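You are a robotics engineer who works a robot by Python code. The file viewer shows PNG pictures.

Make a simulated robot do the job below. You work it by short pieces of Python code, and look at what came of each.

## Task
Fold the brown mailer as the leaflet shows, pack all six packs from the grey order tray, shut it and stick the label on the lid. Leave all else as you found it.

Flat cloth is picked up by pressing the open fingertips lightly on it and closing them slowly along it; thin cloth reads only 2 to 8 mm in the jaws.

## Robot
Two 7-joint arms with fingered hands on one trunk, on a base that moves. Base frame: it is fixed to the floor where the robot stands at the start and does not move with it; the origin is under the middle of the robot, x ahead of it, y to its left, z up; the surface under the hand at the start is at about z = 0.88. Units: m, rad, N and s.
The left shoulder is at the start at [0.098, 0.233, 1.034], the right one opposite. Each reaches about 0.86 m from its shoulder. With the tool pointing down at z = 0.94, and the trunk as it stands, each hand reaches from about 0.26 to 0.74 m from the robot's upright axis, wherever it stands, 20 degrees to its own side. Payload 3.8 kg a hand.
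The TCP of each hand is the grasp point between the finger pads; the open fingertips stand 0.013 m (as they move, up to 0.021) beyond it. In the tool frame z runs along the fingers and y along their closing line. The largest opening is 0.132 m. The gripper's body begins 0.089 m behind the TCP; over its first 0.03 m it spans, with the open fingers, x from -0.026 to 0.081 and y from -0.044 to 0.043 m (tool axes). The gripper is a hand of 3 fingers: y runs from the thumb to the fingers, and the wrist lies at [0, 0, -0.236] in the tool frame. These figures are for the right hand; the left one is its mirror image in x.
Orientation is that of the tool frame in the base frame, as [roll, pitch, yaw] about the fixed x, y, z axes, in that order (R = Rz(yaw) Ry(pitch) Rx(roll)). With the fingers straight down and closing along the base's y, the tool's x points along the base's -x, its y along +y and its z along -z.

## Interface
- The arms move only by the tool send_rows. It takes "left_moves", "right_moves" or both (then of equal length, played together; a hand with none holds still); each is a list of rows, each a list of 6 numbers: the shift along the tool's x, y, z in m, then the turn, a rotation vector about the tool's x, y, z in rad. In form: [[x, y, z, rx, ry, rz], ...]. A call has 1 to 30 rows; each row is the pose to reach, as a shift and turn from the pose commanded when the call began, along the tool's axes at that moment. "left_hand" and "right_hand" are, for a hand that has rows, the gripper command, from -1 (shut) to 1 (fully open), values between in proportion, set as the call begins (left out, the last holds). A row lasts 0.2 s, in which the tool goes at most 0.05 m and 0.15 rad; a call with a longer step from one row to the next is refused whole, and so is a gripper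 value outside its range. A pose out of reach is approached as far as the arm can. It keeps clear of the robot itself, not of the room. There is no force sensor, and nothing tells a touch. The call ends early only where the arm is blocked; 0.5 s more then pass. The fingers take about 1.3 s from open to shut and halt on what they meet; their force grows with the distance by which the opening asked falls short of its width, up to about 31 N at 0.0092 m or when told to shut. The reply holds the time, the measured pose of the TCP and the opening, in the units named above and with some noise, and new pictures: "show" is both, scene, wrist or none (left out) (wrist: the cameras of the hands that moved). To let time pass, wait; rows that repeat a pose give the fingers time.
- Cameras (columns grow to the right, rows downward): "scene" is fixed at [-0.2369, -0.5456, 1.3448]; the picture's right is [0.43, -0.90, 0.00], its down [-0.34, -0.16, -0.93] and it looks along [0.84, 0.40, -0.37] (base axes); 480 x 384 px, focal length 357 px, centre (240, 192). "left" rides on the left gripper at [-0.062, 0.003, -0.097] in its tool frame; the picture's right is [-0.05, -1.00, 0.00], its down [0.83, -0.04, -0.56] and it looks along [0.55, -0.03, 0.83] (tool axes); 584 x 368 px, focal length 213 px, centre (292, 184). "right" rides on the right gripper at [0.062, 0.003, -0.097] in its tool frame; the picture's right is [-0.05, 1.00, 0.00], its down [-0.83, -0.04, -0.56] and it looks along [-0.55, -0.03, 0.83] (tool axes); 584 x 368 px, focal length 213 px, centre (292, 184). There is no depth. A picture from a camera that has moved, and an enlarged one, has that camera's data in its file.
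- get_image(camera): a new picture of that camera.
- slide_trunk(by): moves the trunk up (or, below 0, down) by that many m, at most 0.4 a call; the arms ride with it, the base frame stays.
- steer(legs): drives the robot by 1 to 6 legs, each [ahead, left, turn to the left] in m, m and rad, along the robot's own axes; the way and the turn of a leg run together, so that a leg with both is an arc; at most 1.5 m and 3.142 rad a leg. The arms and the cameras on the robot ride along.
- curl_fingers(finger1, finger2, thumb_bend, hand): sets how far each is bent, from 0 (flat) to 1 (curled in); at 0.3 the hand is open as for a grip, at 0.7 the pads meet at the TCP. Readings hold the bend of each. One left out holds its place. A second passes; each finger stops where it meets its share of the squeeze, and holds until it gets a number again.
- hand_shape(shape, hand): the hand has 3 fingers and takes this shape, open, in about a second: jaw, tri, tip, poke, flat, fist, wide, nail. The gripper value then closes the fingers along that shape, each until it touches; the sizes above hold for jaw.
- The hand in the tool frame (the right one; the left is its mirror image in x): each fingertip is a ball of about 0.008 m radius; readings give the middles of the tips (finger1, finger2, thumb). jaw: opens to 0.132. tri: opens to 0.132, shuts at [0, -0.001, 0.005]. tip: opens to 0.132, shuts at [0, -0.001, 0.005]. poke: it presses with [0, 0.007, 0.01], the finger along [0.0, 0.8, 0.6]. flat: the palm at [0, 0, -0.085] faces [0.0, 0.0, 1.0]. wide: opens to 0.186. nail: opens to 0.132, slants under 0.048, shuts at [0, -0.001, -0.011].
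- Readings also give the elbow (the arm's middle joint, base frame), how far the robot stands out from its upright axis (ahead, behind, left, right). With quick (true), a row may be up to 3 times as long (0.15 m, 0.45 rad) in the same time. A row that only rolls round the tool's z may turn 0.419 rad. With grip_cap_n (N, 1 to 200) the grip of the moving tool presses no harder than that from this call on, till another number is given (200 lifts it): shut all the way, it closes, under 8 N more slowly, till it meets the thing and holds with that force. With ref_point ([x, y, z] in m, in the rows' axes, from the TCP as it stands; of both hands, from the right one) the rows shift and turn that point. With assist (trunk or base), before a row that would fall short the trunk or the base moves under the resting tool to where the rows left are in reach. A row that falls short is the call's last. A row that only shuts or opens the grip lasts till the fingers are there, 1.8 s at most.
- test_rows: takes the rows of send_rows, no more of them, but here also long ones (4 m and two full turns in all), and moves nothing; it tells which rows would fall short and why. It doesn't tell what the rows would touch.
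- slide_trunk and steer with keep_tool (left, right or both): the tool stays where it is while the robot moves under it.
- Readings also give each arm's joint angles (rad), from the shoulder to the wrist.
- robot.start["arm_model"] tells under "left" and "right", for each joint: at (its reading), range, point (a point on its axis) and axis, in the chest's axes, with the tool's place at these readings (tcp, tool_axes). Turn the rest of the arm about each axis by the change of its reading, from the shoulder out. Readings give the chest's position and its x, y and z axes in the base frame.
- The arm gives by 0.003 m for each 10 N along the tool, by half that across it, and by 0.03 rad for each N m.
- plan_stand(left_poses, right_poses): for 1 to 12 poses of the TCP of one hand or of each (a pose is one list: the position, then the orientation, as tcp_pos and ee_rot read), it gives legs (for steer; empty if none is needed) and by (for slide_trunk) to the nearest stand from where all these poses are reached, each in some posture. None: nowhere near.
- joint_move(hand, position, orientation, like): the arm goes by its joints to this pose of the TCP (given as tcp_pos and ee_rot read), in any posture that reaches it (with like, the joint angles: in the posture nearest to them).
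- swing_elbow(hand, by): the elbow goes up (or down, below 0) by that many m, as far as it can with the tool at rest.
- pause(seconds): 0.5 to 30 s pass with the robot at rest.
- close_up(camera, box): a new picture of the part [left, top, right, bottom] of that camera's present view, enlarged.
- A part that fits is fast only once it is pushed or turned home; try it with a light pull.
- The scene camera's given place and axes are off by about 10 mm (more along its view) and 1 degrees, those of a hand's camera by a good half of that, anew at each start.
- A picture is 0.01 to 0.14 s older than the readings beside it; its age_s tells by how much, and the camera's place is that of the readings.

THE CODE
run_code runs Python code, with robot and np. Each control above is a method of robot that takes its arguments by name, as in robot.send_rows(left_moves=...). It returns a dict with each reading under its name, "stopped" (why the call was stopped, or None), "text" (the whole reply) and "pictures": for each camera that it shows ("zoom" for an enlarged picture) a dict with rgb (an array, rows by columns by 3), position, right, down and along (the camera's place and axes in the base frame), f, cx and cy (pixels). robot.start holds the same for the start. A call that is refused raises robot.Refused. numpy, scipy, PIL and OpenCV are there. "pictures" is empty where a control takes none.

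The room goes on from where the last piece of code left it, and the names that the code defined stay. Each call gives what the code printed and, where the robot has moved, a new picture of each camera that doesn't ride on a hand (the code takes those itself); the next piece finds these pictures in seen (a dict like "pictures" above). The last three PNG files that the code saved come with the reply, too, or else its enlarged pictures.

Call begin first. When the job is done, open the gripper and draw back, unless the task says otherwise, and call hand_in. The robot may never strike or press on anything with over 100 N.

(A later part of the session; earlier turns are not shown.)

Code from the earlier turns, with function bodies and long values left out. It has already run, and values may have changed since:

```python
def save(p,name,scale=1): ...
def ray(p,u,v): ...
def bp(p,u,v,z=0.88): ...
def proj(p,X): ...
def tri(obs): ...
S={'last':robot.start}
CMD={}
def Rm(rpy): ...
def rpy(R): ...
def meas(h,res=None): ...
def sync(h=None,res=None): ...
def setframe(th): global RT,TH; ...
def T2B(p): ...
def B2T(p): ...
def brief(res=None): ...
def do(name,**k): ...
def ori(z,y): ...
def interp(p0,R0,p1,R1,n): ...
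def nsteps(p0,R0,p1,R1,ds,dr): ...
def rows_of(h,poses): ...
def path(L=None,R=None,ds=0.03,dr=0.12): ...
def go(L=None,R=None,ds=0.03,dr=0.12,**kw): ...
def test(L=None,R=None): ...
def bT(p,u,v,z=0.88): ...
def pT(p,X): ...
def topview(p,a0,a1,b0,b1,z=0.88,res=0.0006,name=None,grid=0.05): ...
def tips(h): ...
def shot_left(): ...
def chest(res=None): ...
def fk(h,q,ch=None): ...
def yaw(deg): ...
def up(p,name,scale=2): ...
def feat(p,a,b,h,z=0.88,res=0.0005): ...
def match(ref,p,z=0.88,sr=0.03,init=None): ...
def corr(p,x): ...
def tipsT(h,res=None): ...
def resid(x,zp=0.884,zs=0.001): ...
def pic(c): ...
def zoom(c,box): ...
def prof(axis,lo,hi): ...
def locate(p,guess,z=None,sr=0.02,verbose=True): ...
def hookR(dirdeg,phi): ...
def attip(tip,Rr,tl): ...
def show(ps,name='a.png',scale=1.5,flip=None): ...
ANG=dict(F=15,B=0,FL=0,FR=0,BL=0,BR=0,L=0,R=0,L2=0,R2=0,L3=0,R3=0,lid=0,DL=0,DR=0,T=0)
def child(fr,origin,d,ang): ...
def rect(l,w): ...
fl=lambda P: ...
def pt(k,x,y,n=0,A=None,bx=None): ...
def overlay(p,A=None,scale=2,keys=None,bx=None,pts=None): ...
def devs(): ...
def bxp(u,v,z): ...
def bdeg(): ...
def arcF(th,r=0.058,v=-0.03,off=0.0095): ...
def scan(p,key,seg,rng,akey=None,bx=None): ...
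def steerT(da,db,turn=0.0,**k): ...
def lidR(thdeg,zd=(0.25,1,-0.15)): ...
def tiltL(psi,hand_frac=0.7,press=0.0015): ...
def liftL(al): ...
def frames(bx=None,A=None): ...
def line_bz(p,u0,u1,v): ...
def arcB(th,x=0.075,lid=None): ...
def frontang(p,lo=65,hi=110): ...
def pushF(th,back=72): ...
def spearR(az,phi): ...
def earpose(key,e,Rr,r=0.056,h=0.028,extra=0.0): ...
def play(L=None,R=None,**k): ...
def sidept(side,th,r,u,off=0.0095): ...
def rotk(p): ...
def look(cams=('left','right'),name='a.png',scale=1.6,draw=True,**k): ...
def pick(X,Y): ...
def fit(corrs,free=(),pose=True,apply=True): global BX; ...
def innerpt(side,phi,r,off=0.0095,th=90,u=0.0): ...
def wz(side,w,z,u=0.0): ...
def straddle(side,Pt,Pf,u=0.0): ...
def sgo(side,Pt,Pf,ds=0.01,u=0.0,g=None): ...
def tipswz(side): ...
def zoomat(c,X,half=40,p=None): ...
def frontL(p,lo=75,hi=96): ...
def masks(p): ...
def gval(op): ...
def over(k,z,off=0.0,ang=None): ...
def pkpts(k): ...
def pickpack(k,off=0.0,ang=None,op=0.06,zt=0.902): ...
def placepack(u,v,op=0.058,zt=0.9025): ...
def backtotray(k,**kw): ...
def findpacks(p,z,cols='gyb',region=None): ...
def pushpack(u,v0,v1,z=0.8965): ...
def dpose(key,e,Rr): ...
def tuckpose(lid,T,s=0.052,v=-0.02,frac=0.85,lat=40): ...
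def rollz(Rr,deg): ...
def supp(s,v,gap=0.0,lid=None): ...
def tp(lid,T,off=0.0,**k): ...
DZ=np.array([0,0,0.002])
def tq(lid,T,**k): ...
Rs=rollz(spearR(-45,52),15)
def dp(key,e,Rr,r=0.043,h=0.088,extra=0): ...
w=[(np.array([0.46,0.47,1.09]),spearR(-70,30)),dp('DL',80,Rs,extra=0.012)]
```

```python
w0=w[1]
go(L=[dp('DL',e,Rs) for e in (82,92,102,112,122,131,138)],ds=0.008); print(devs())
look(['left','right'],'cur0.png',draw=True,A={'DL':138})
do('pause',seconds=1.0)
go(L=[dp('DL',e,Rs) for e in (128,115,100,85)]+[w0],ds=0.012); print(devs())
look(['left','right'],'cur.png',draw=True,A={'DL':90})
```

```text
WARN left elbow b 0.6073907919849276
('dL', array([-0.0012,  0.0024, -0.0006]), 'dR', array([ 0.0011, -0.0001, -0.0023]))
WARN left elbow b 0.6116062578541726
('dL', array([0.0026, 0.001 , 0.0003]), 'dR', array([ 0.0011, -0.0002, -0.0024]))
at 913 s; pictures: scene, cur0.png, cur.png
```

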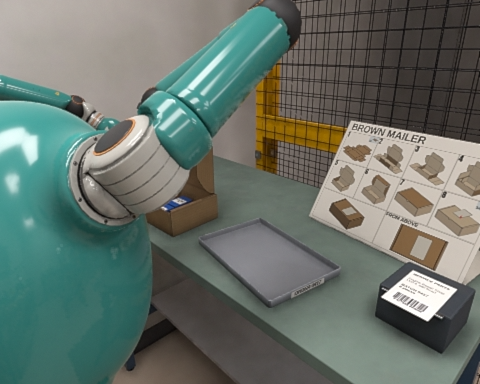

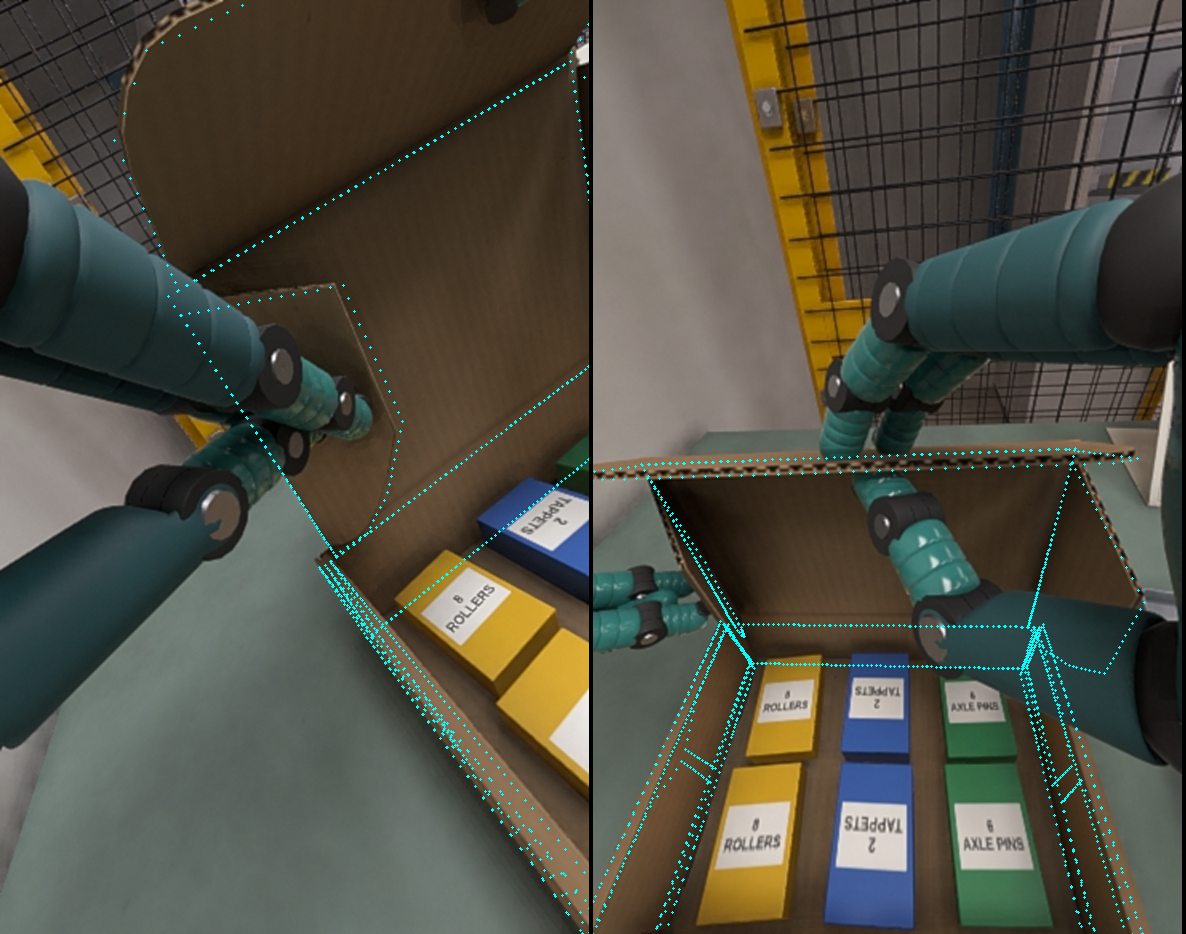

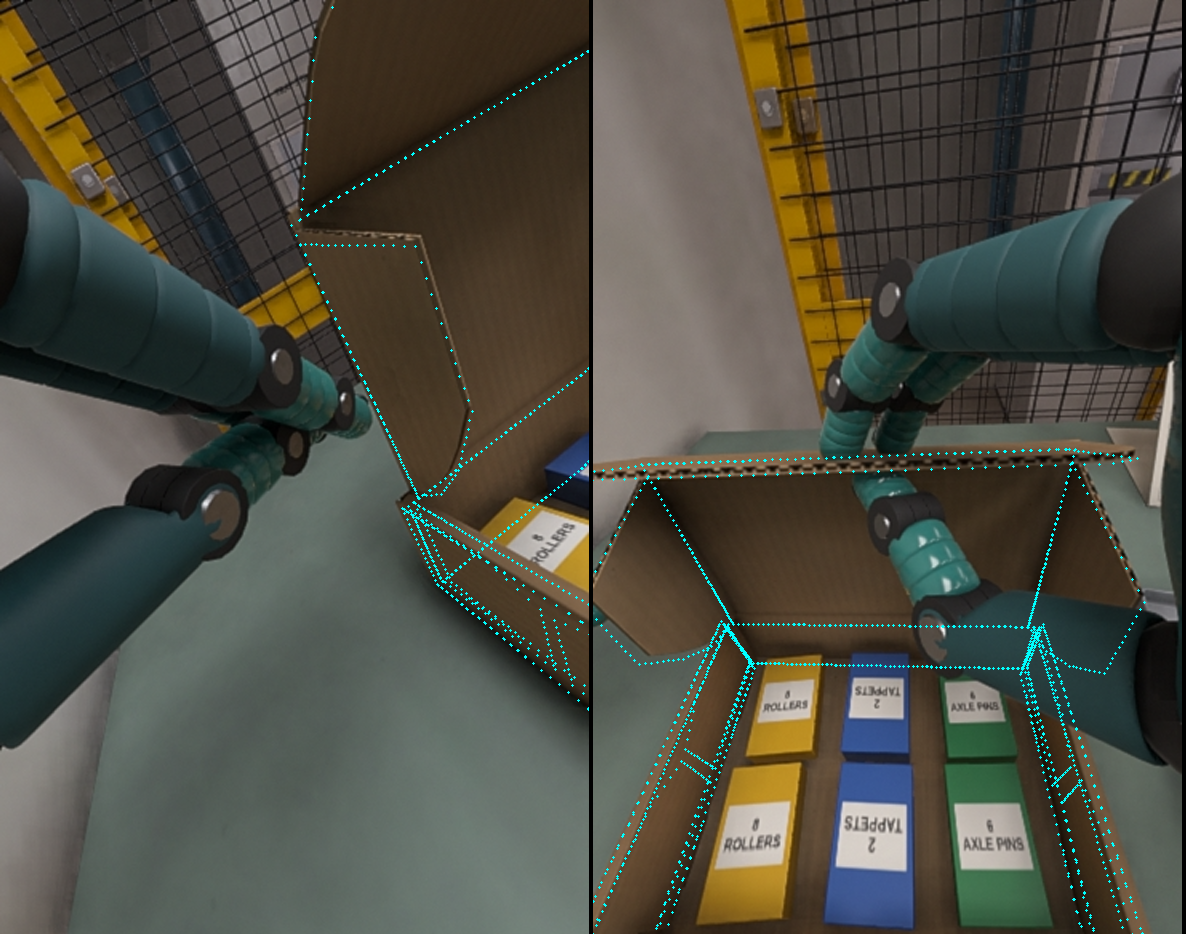

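```python
p1=pic('left'); do('pause',seconds=20); p2=pic('left')
look([p1,p2],'cur.png',draw=True,A={'DL':90})
```

```text
at 933 s; pictures: scene, cur.png
```

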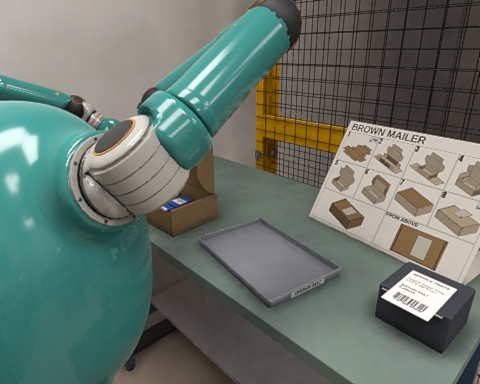

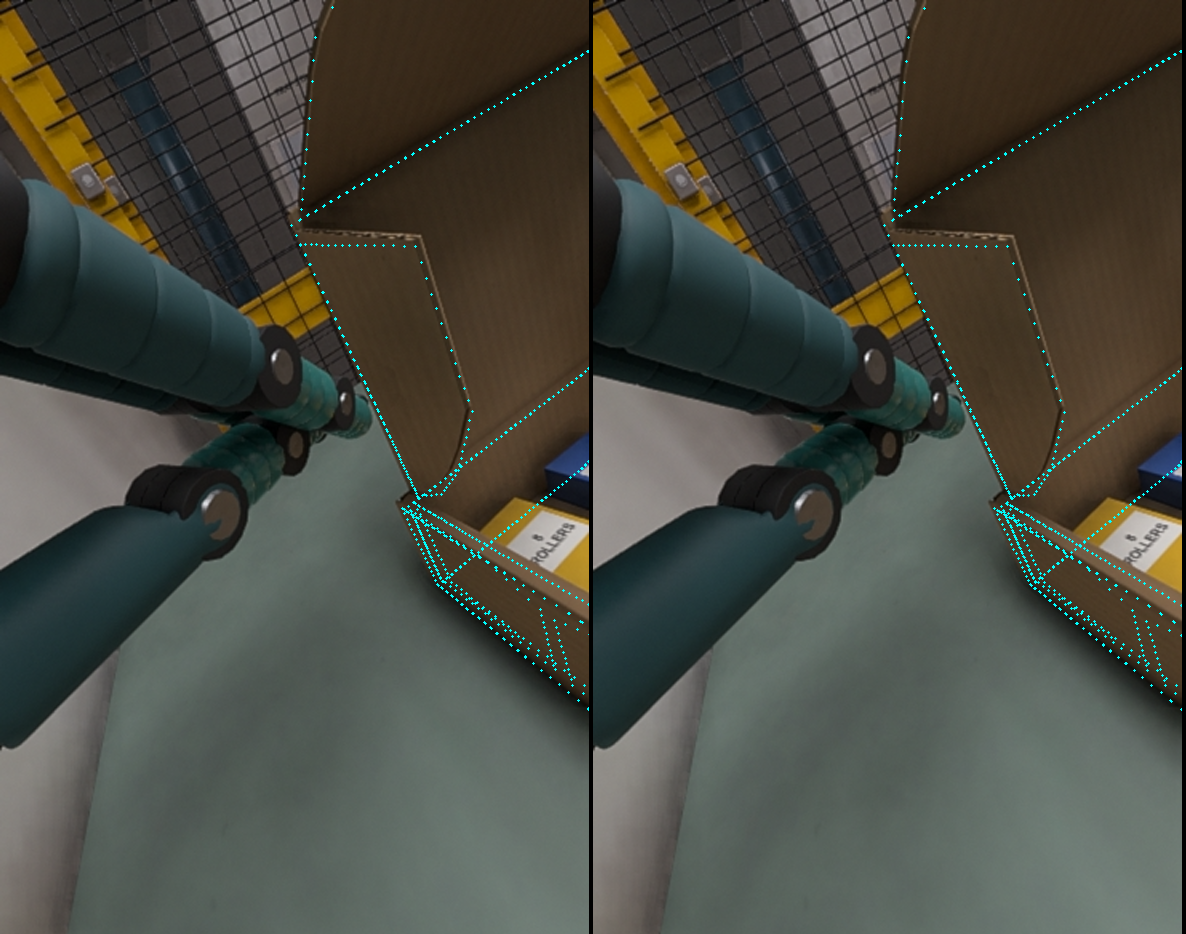

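```python
go(L=[dp('DL',e,Rs) for e in (90,102,112,122,131,137,140)],ds=0.008)
do('pause',seconds=1.0)
go(L=[dp('DL',e,Rs) for e in (128,115,100,85)]+[w0],ds=0.012); print(devs())
look(['left','right'],'cur.png',draw=True,A={'DL':92})
ANG['DL']=92
go(L=[(np.array([0.46,0.47,1.10]),spearR(-70,30)),(np.array([0.46,0.46,1.19]),spearR(-70,20))]); brief()
def tqL(lid,T,v=0.05,s=0.045,frac=0.85,lat=-35,rot=None):
    p,Rr=tuckpose(lid,T,s=s,v=v,frac=frac,lat=lat); return (p+DZ,Rr)
for lat in (-20,-35,-50):
  for fr in (0.85,0.6):
    x=tqL(-4,58,lat=lat,frac=fr); back=(x[0]-0.05*B2T(x[1][:,2]),x[1])
    print(lat,fr,test(L=[back,x]).split('\n')[0][:150])
```

```text
WARN left elbow b 0.6073536952041985
WARN left elbow b 0.6091700013049801
('dL', array([ 0.0019, -0.0005,  0.0003]), 'dR', array([ 0.001 , -0.0017, -0.0033]))
l T [0.4606 0.4605 1.1903] z [ 0.13 -0.32 -0.94] y [ 0.36 -0.87  0.34] w 0.0 elb [0.142 0.575 1.348] q [2.161, 1.546, -1.735, 1.569, -0.846, 1.543, 2.208]
r T [0.5078 0.2523 1.1286] z [ 0.61  0.66 -0.44] y [0.57 0.02 0.82] w 0.0058 elb [ 0.446 -0.153  1.379] q [2.201, 0.71, -1.752, 2.218, 0.579, -0.998, 2.36]
-20 0.85 left hand would fall short: row 1, 2 (row 1: joint 3, 7 at its end (1 is at the shoulder); short by 0.035 m and 0.332 rad; another posture of the arm 
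-20 0.6 left hand would fall short: row 1, 2 (row 1: joint 3, 7 at its end (1 is at the shoulder); short by 0.031 m and 0.297 rad; another posture of the arm 
-35 0.85 every row is in reach
-35 0.6 every row is in reach
-50 0.85 every row is in reach
-50 0.6 every row is in reach
at 941 s; pictures: scene, cur.png
```

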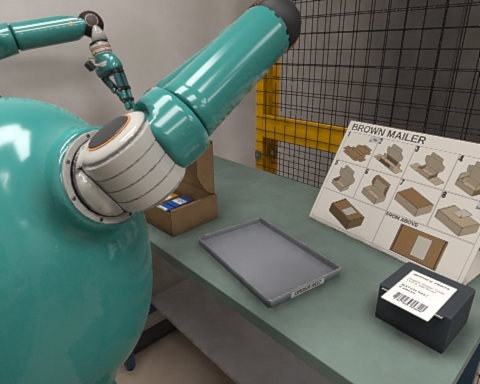

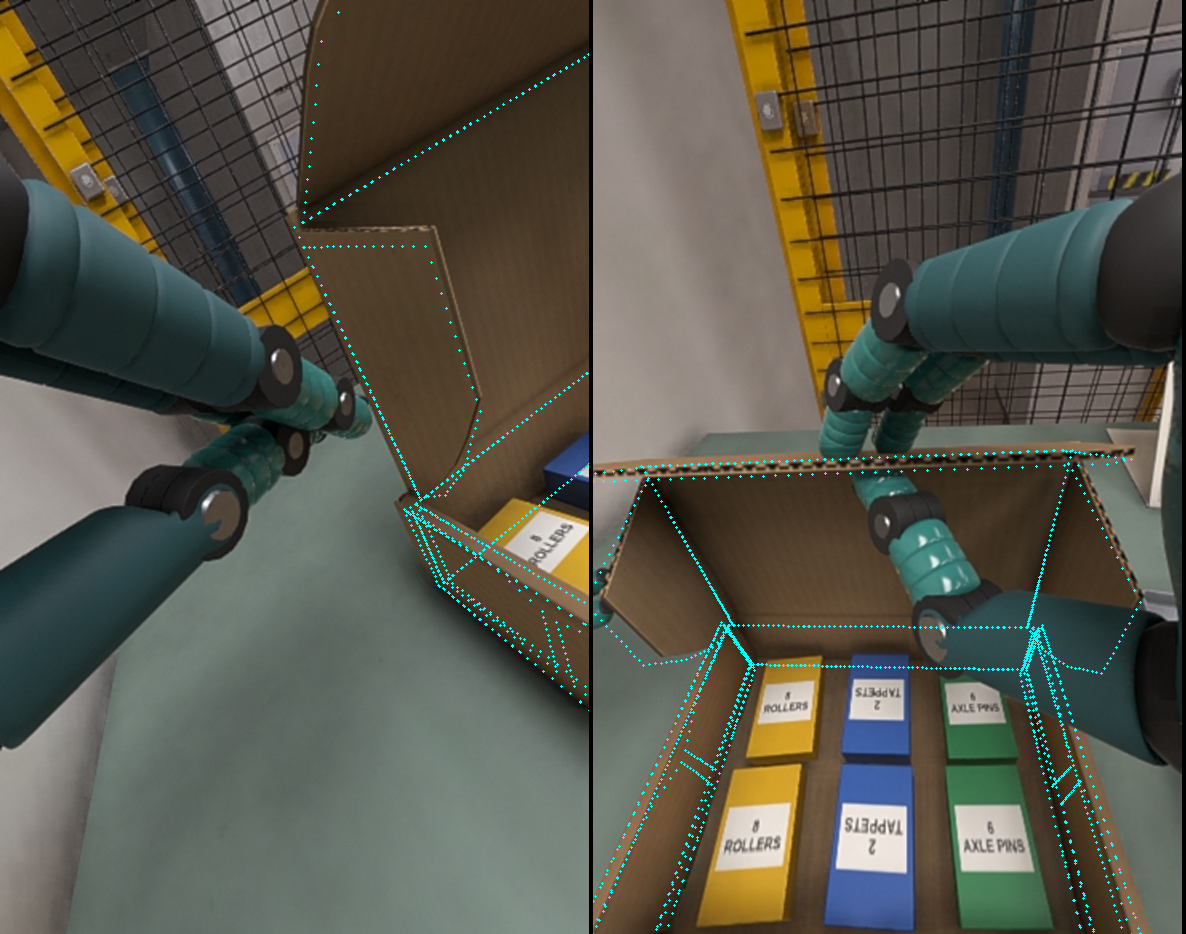

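```python
go(R=[tq(-4,60)],ds=0.006)
play(R=[CMD['right']]*4,rh=-0.4)
p,Rr=CMD['right']; pT0=B2T(p); zr=B2T(Rr[:,2])
go(R=[(pT0-0.05*zr,Rr),(pT0-0.05*zr+np.array([-0.02,-0.10,0.0]),Rr)],ds=0.02)
do('hand_shape',shape='jaw',hand='left'); 
x=tqL(-4,56,v=0.03,lat=-42,frac=0.8); back=(x[0]-0.06*B2T(x[1][:,2]),x[1])
print(test(L=[back,x]))
go(L=[back],lh=-0.3); brief()
look(['left','right'],'cur.png',draw=True,A={'T':56})
```

```text
dev right [ 0.0016 -0.0006 -0.0049] 0.01
Traceback (most recent call last):
  File "code137", line 4, in <module>
    go(R=[(pT0-0.05*zr,Rr),(pT0-0.05*zr+np.array([-0.02,-0.10,0.0]),Rr)],ds=0.02)
    ~~^^^^^^^^^^^^^^^^^^^^^^^^^^^^^^^^^^^^^^^^^^^^^^^^^^^^^^^^^^^^^^^^^^^^^^^^^^^
  File "code7", line 52, in go
    return play(a,b,**kw)
  File "code66", line 8, in play
    if min(d)<0.27: raise RuntimeError('wrist too near shoulder %s %.3f'%(h,min(d)))
                    ^^^^^^^^^^^^^^^^^^^^^^^^^^^^^^^^^^^^^^^^^^^^^^^^^^^^^^^^^^^^^^^^
RuntimeError: wrist too near shoulder right 0.223
at 944 s; pictures: scene
```

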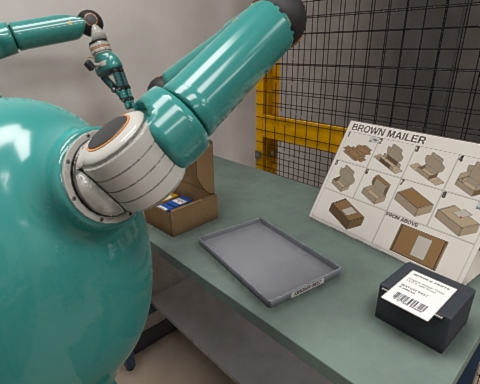

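```python
brief(); print(devs(),S['last']['trunk travel left (down, up)'])
wr=[(pT0-0.045*zr,Rr),(pT0-0.045*zr+np.array([-0.005,-0.06,0.02]),spearR(40,35)),(np.array([0.48,0.10,1.15]),spearR(55,30))]
print(test(R=wr))
go(R=wr,ds=0.02)
do('hand_shape',shape='jaw',hand='left'); 
x=tqL(-4,56,v=0.03,lat=-42,frac=0.8); back=(x[0]-0.06*B2T(x[1][:,2]),x[1])
print(test(L=[back,x]))
go(L=[back],lh=-0.3); brief()
look(['left','right'],'cur.png',draw=True,A={'T':56})
```

```text
l T [0.4604 0.4598 1.191 ] z [ 0.13 -0.32 -0.94] y [ 0.36 -0.87  0.34] w 0.0 elb [0.141 0.576 1.35 ] q [2.166, 1.552, -1.731, 1.58, -0.853, 1.541, 2.215]
r T [0.5117 0.2537 1.1341] z [ 0.55  0.66 -0.52] y [0.67 0.03 0.74] w 0.0391 elb [ 0.438 -0.168  1.388] q [2.22, 0.756, -1.735, 2.171, 0.74, -0.869, 2.295]
('dL', array([ 0.0004, -0.0002,  0.001 ]), 'dR', array([ 0.0016, -0.0006, -0.0049])) [-0.482, -0.001]
every row is in reach
right fingertips at the last pose, as now bent (base frame): [[0.501, -0.044, 1.156], [0.516, -0.063, 1.155], [0.468, -0.084, 1.129]]
dev right [ 0.0022 -0.0008 -0.0045] 0.011
every row is in reach
left fingertips at the last pose, as now bent (base frame): [[0.638, 0.09, 1.188], [0.654, 0.104, 1.176], [0.544, 0.13, 1.086]]
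WARN left elbow b 0.6001306859853982
l T [0.4877 0.3486 1.1689] z [ 0.52 -0.65 -0.55] y [0.74 0.03 0.67] w 0.0447 elb [0.082 0.6   1.309] q [2.019, 1.775, -1.761, 2.065, -0.595, 0.672, 2.976]
r T [0.4825 0.0996 1.1452] z [ 0.27  0.41 -0.87] y [0.47 0.73 0.49] w 0.0387 elb [ 0.377 -0.29   1.421] q [2.429, 1.162, -1.808, 2.213, 1.881, -0.855, 0.698]
at 952 s; pictures: scene, cur.png
```

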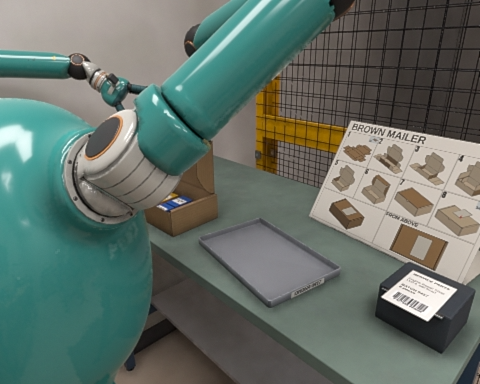

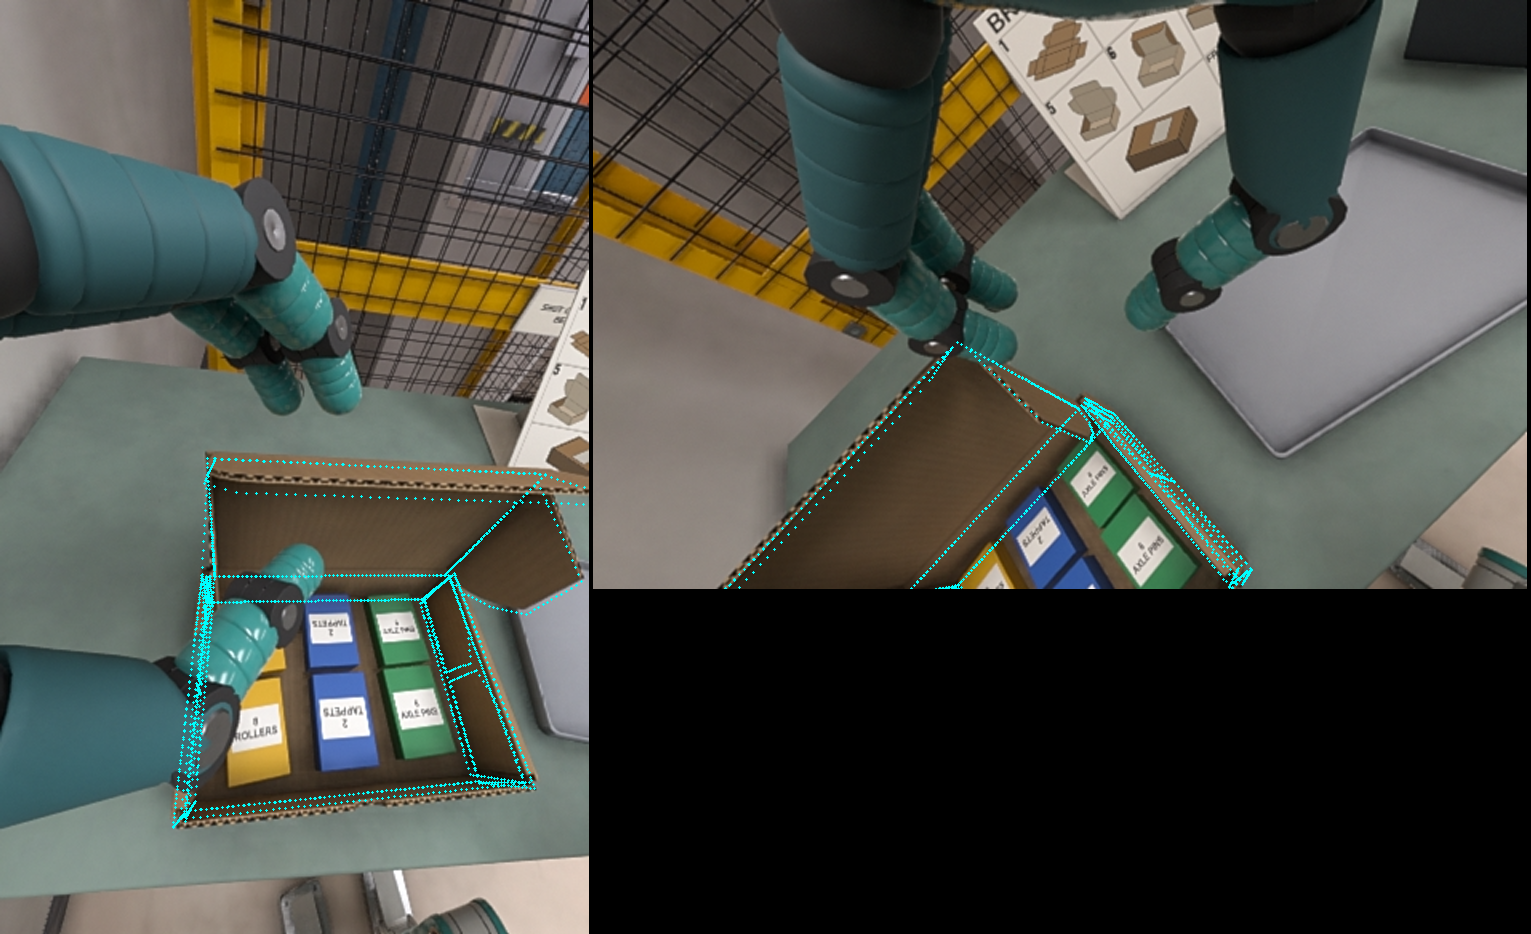

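```python
sync('right')
x=tqL(-4,54,v=0.03,lat=-42,frac=0.8)
go(L=[x],ds=0.015); play(L=[CMD['left']]*6,lh=-1); print(devs(),S['last']['left_width'])
do('hand_shape',shape='flat',hand='right')
Rsr=rollz(spearR(48,48),-15)
w0r=dp('DR',80,Rsr,extra=0.012)
wr=[(np.array([0.485,0.09,1.09]),spearR(55,35)),w0r]
print(test(R=wr+[dp('DR',e,Rsr) for e in (84,110,138)]))
ANG['T']=54
go(R=wr); brief(); print(tipsT('right'))
look(['left','right'],'cur.png',draw=True)
```

```text
('dL', array([ 0.0016,  0.0012, -0.    ]), 'dR', array([-0.0002, -0.0002,  0.    ])) 0.0003
every row is in reach
right fingertips at the last pose, as now bent (base frame): [[0.538, 0.007, 1.041], [0.554, -0.01, 1.044], [0.537, -0.007, 1.049]]
Traceback (most recent call last):
  File "code139", line 10, in <module>
    go(R=wr); brief(); print(tipsT('right'))
    ~~^^^^^^
  File "code7", line 52, in go
    return play(a,b,**kw)
  File "code66", line 8, in play
    if min(d)<0.27: raise RuntimeError('wrist too near shoulder %s %.3f'%(h,min(d)))
                    ^^^^^^^^^^^^^^^^^^^^^^^^^^^^^^^^^^^^^^^^^^^^^^^^^^^^^^^^^^^^^^^^
RuntimeError: wrist too near shoulder right 0.266
at 957 s; pictures: scene
```

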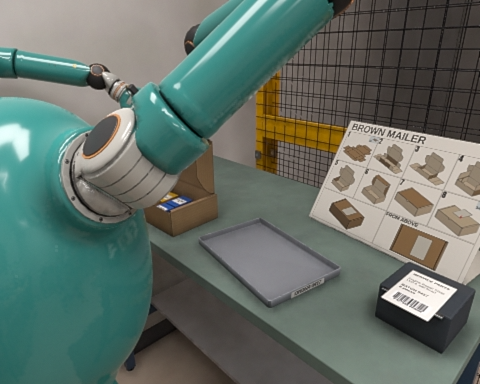

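```python
Rsr=rollz(spearR(64,47),-10)
w0r=dp('DR',80,Rsr,extra=0.012)
wr=[(np.array([0.495,0.095,1.09]),spearR(62,35)),w0r]
print(test(R=wr+[dp('DR',e,Rsr) for e in (84,110,138)]))
go(R=wr); brief(); print(tipsT('right'))
look(['left','right'],'cur.png',draw=True)
```

```text
every row is in reach
right fingertips at the last pose, as now bent (base frame): [[0.535, 0.004, 1.041], [0.554, -0.009, 1.044], [0.537, -0.01, 1.05]]
l T [0.5188 0.3117 1.1393] z [ 0.51 -0.65 -0.56] y [0.76 0.03 0.65] w 0.0003 elb [0.13 0.59 1.32] q [1.998, 1.609, -1.819, 2.044, -0.621, 0.531, 3.023]
r T [0.5105 0.0994 1.0374] z [ 0.29  0.67 -0.68] y [0.12 0.68 0.72] w 0.0 elb [ 0.419 -0.328  1.329] q [1.995, 1.246, -1.885, 2.361, 0.916, -0.464, 0.883]
[[0.507  0.1293 1.0408]
 [0.5292 0.123  1.0447]
 [0.514  0.115  1.0513]]
at 958 s; pictures: scene, cur.png
```

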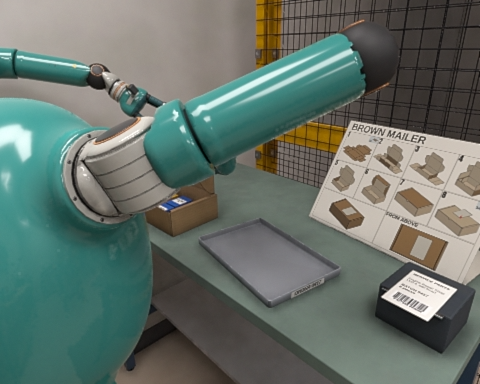

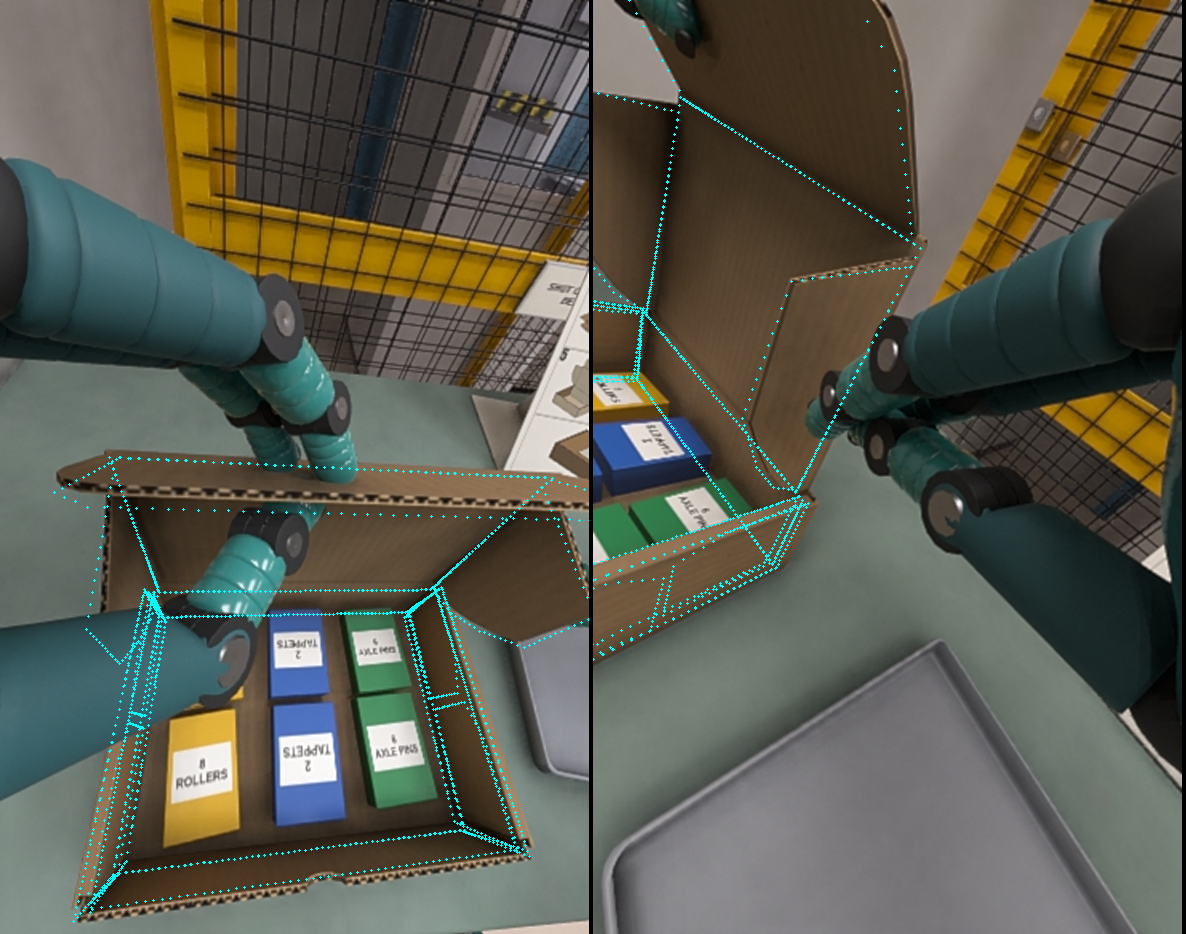

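```python
go(R=[dp('DR',e,Rsr) for e in (82,92,102,112,122,130,135)],ds=0.008); print(devs())
look(['left','right'],'cur0.png',draw=True,A={'DR':135})
do('pause',seconds=1.0)
go(R=[dp('DR',e,Rsr) for e in (128,115,100,85)]+[w0r],ds=0.012); print(devs())
look(['left','right'],'cur.png',draw=True,A={'DR':90})
```

```text
('dL', array([0.0016, 0.0017, 0.0001]), 'dR', array([-0.0011, -0.0029,  0.0023]))
('dL', array([0.0027, 0.0034, 0.0012]), 'dR', array([-0.0005, -0.0008,  0.0021]))
at 964 s; pictures: scene, cur0.png, cur.png
```

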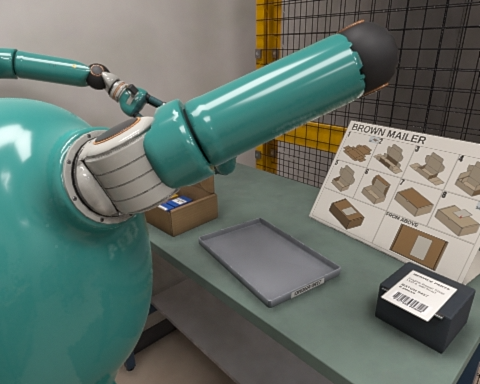

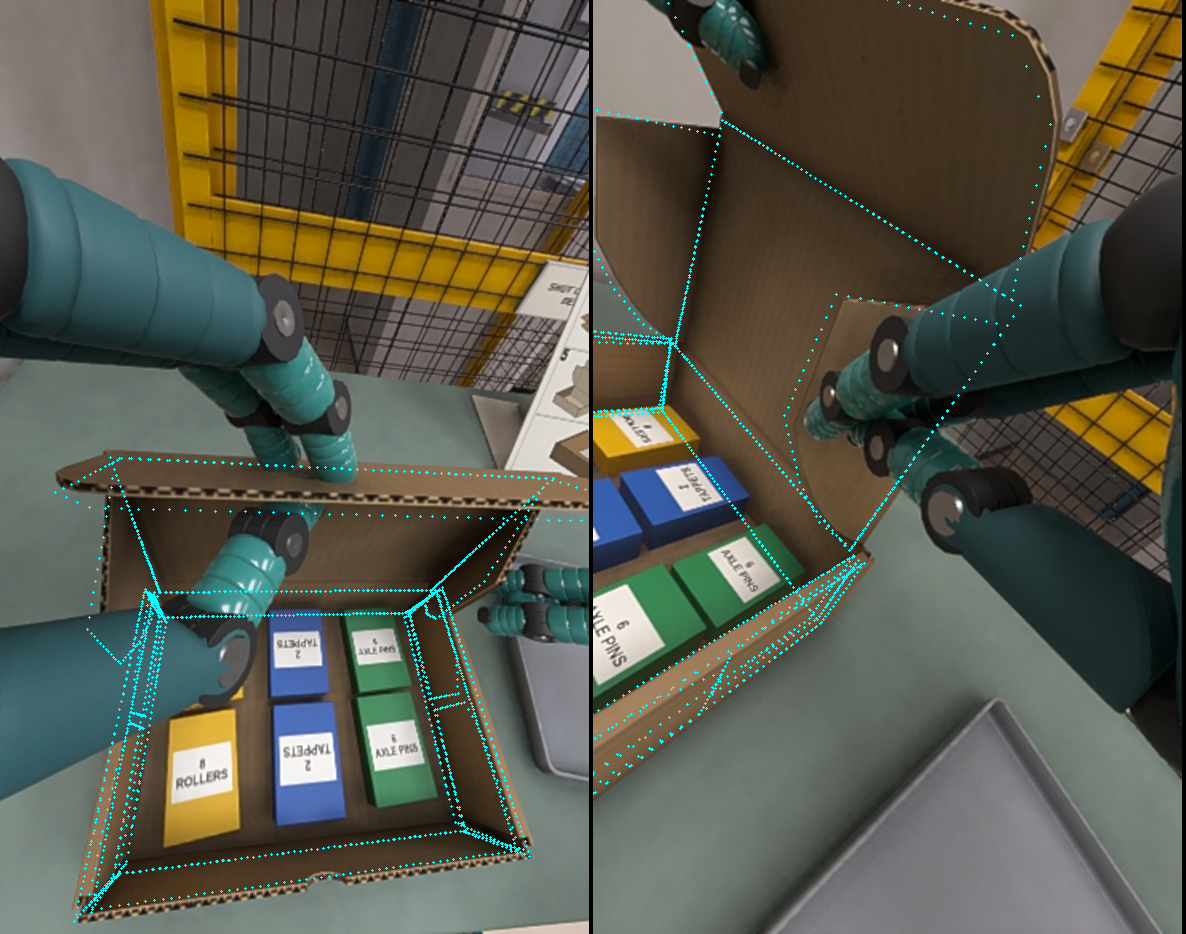

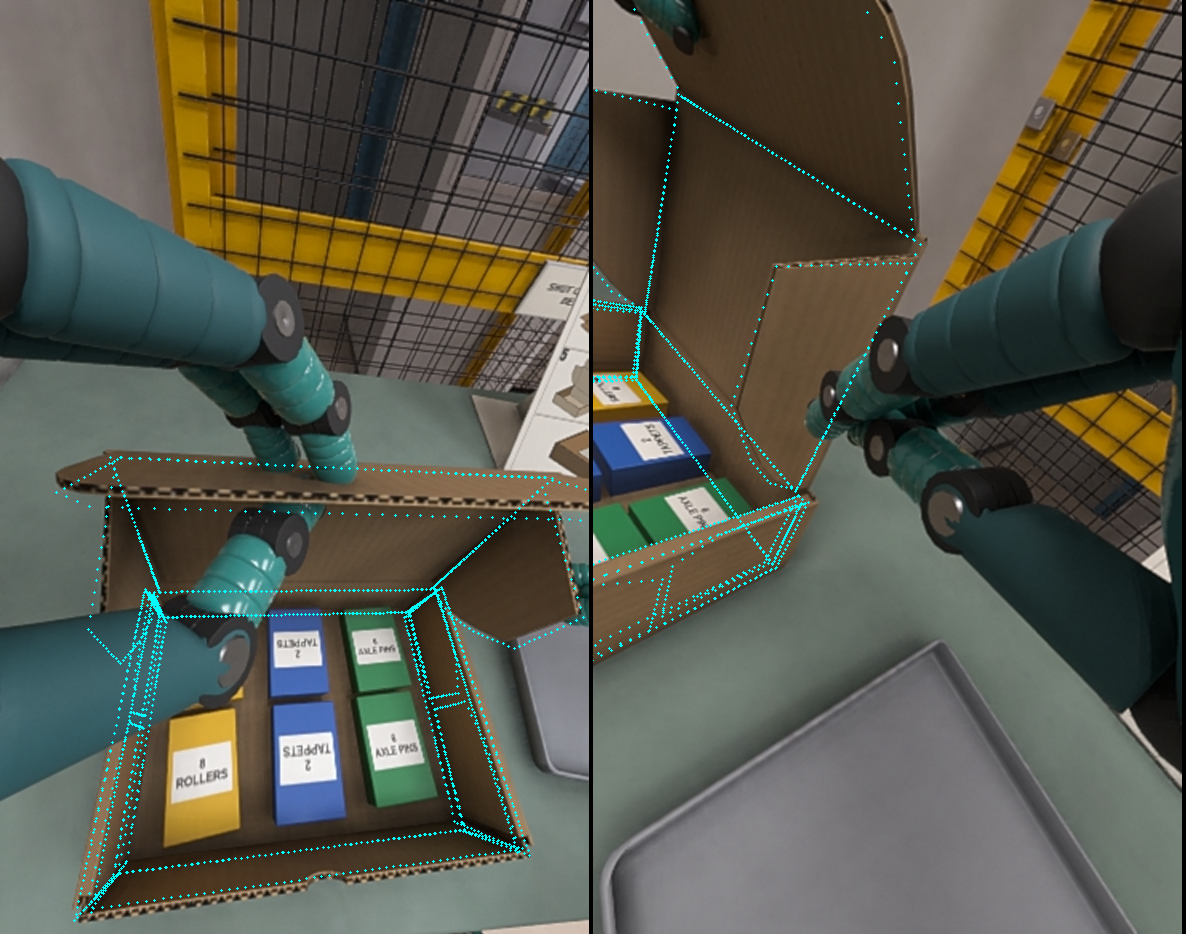

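```python
go(R=[dp('DR',e,Rsr) for e in (90,102,112,122,130,134,136)],ds=0.008)
do('pause',seconds=0.6)
go(R=[dp('DR',e,Rsr) for e in (128,115,100,85)]+[w0r],ds=0.012)
pA=pic('right')
play(L=[CMD['left']]*4,lh=-0.3)
go(L=[(x[0]-0.06*B2T(x[1][:,2]),x[1])],ds=0.02)
go(R=[(np.array([0.495,0.09,1.10]),spearR(65,30)),(np.array([0.50,0.10,1.19]),spearR(75,20))])
do('hand_shape',shape='jaw',hand='right')
Rv=ori(np.array([0.0,0.25,-1]),np.array(yaw(90)))
go(R=[(np.array([0.50,0.14,1.20]),Rv)],rh=1); brief()
pB=pic('right'); pC=pic('left')
look([pC,pB],'cur.png',draw=True,A={'DR':91,'DL':94})
```

```text
dev left [0.0026 0.0033 0.001 ] 0.007
dev right [-0.0029 -0.003   0.0019] 0.008
l T [0.4901 0.3513 1.1735] z [ 0.51 -0.65 -0.57] y [0.76 0.03 0.65] w 0.0472 elb [0.086 0.599 1.315] q [2.044, 1.749, -1.796, 2.03, -0.578, 0.702, 2.983]
r T [0.4994 0.139  1.2028] z [-0.    0.24 -0.97] y [0.   0.97 0.24] w 0.1311 elb [ 0.401 -0.201  1.429] q [2.382, 0.883, -1.719, 1.628, 2.368, -1.281, -0.265]
at 976 s; pictures: scene, cur.png
```

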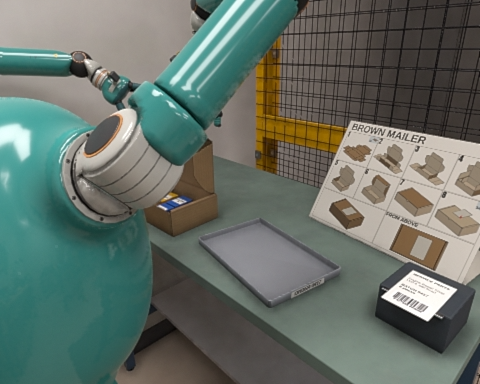

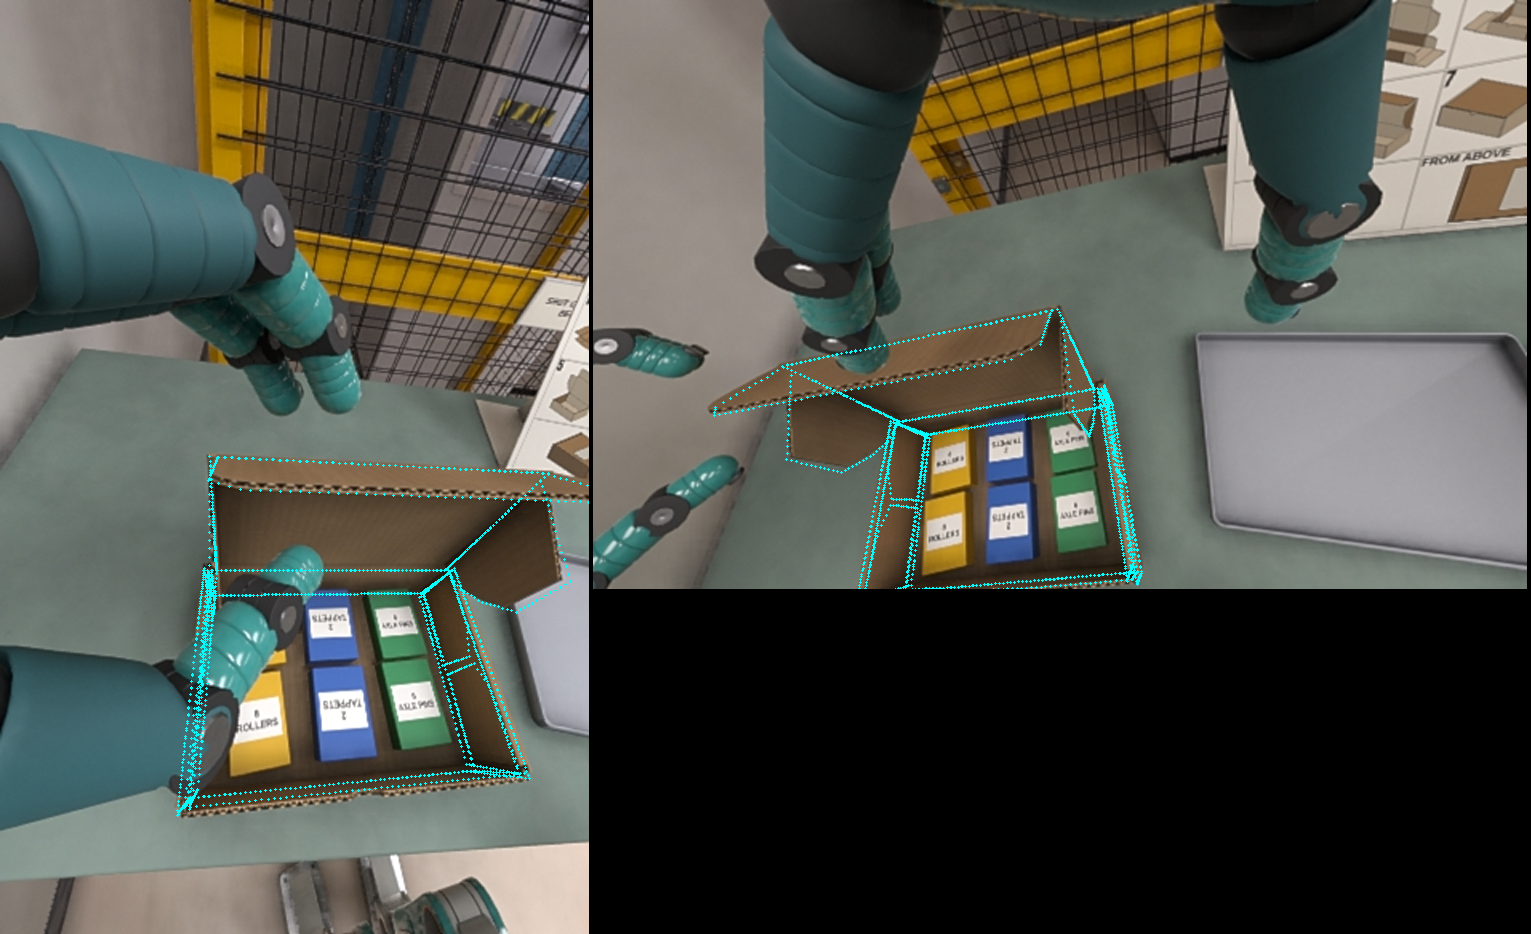

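```python
sync(); ANG.update(DR=92,DL=94,T=54)
go(L=[(np.array([0.45,0.42,1.18]),spearR(-50,35)),(np.array([0.44,0.45,1.10]),spearR(-90,25))],R=[(np.array([0.44,0.12,1.16]),Rv),(np.array([0.42,0.12,1.12]),Rv)],lh=1); brief()
do('pause',seconds=0.5)
zl=zoomat('left',bxp(0,0,0.97),half=125); zr_=zoomat('right',bxp(0,0,0.97),half=125)
print(zl['rgb'].shape)
look([zl,zr_],'cur.png',scale=1.6,draw=False)
```

```text
l T [0.4402 0.4495 1.1008] z [ 0.02 -0.42 -0.91] y [ 0.03 -0.9   0.42] w 0.1321 elb [0.141 0.59  1.32 ] q [1.977, 1.581, -1.782, 1.686, -0.782, 1.405, 1.777]
r T [0.4197 0.1199 1.1178] z [ 0.    0.24 -0.97] y [0.   0.97 0.24] w 0.1311 elb [ 0.4   -0.226  1.428] q [2.388, 0.949, -1.77, 2.068, 2.229, -0.995, 0.01]
(368, 584, 3)
at 979 s; pictures: scene, cur.png
```

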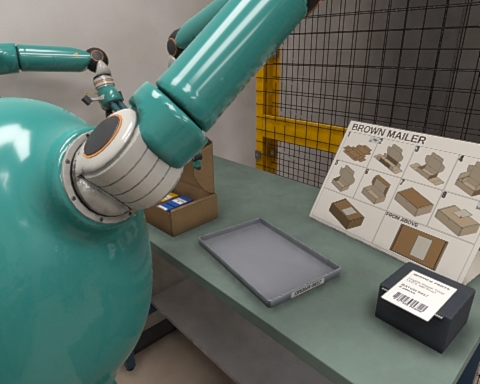

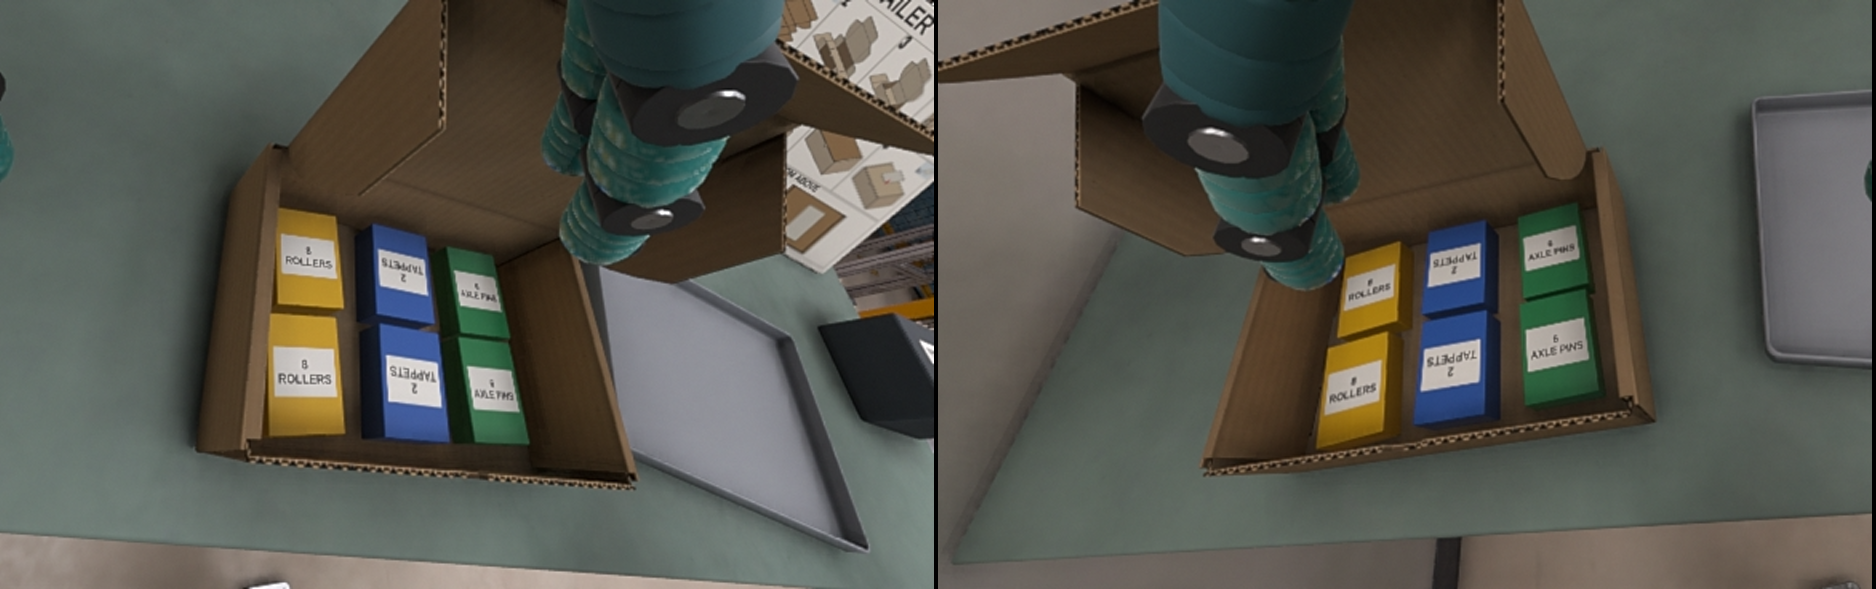

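```python
C=[('F',0.072,-0.124,248,459),('F',0.072,0.124,635,486),('base',-0.079,0.1265,197,450),('B',0.072,0.124,276,146),
('F',0.072,-0.124,1204,471),('F',0.072,0.124,1633,411),('base',-0.079,-0.1265,1655,421),('B',0.072,-0.124,1599,149)]
for a,b in [((248,459),(1204,471)),((635,486),(1633,411)),((444,128),(1078,205)),((785,251),(1501,100)),((360,195),(1186,255))]:
    r=tri([pick(*a),pick(*b)]); print(r if not isinstance(r,np.ndarray) else B2T(r))
fit(C,free=('F','B'))
look([zl,zr_],'cur.png',scale=1.6,draw=True)
```

```text
(array([0.4959, 0.2397, 0.9568]), [array([-0.2,  1.4]), array([ 0.3, -1.1])])
(array([0.4221, 0.0056, 0.9559]), [array([-0. , -0.2]), array([-0. ,  0.2])])
(array([0.5867, 0.1927, 1.0819]), [array([ 0.2, -0.4]), array([0.1, 0.3])])
(array([ 0.5229, -0.0077,  1.082 ]), [array([-0.1,  0.2]), array([-0.1, -0.3])])
(array([0.5865, 0.1934, 1.0249]), [array([ 0.1, -0.2]), array([0. , 0.2])])
fit [0.4739 0.2733] 2.21 {'F': 86.7, 'B': 88.8} res [2.1 1.  1.  1.9 1.3 1.5 1.9 1.3]
at 979 s; pictures: cur.png
```

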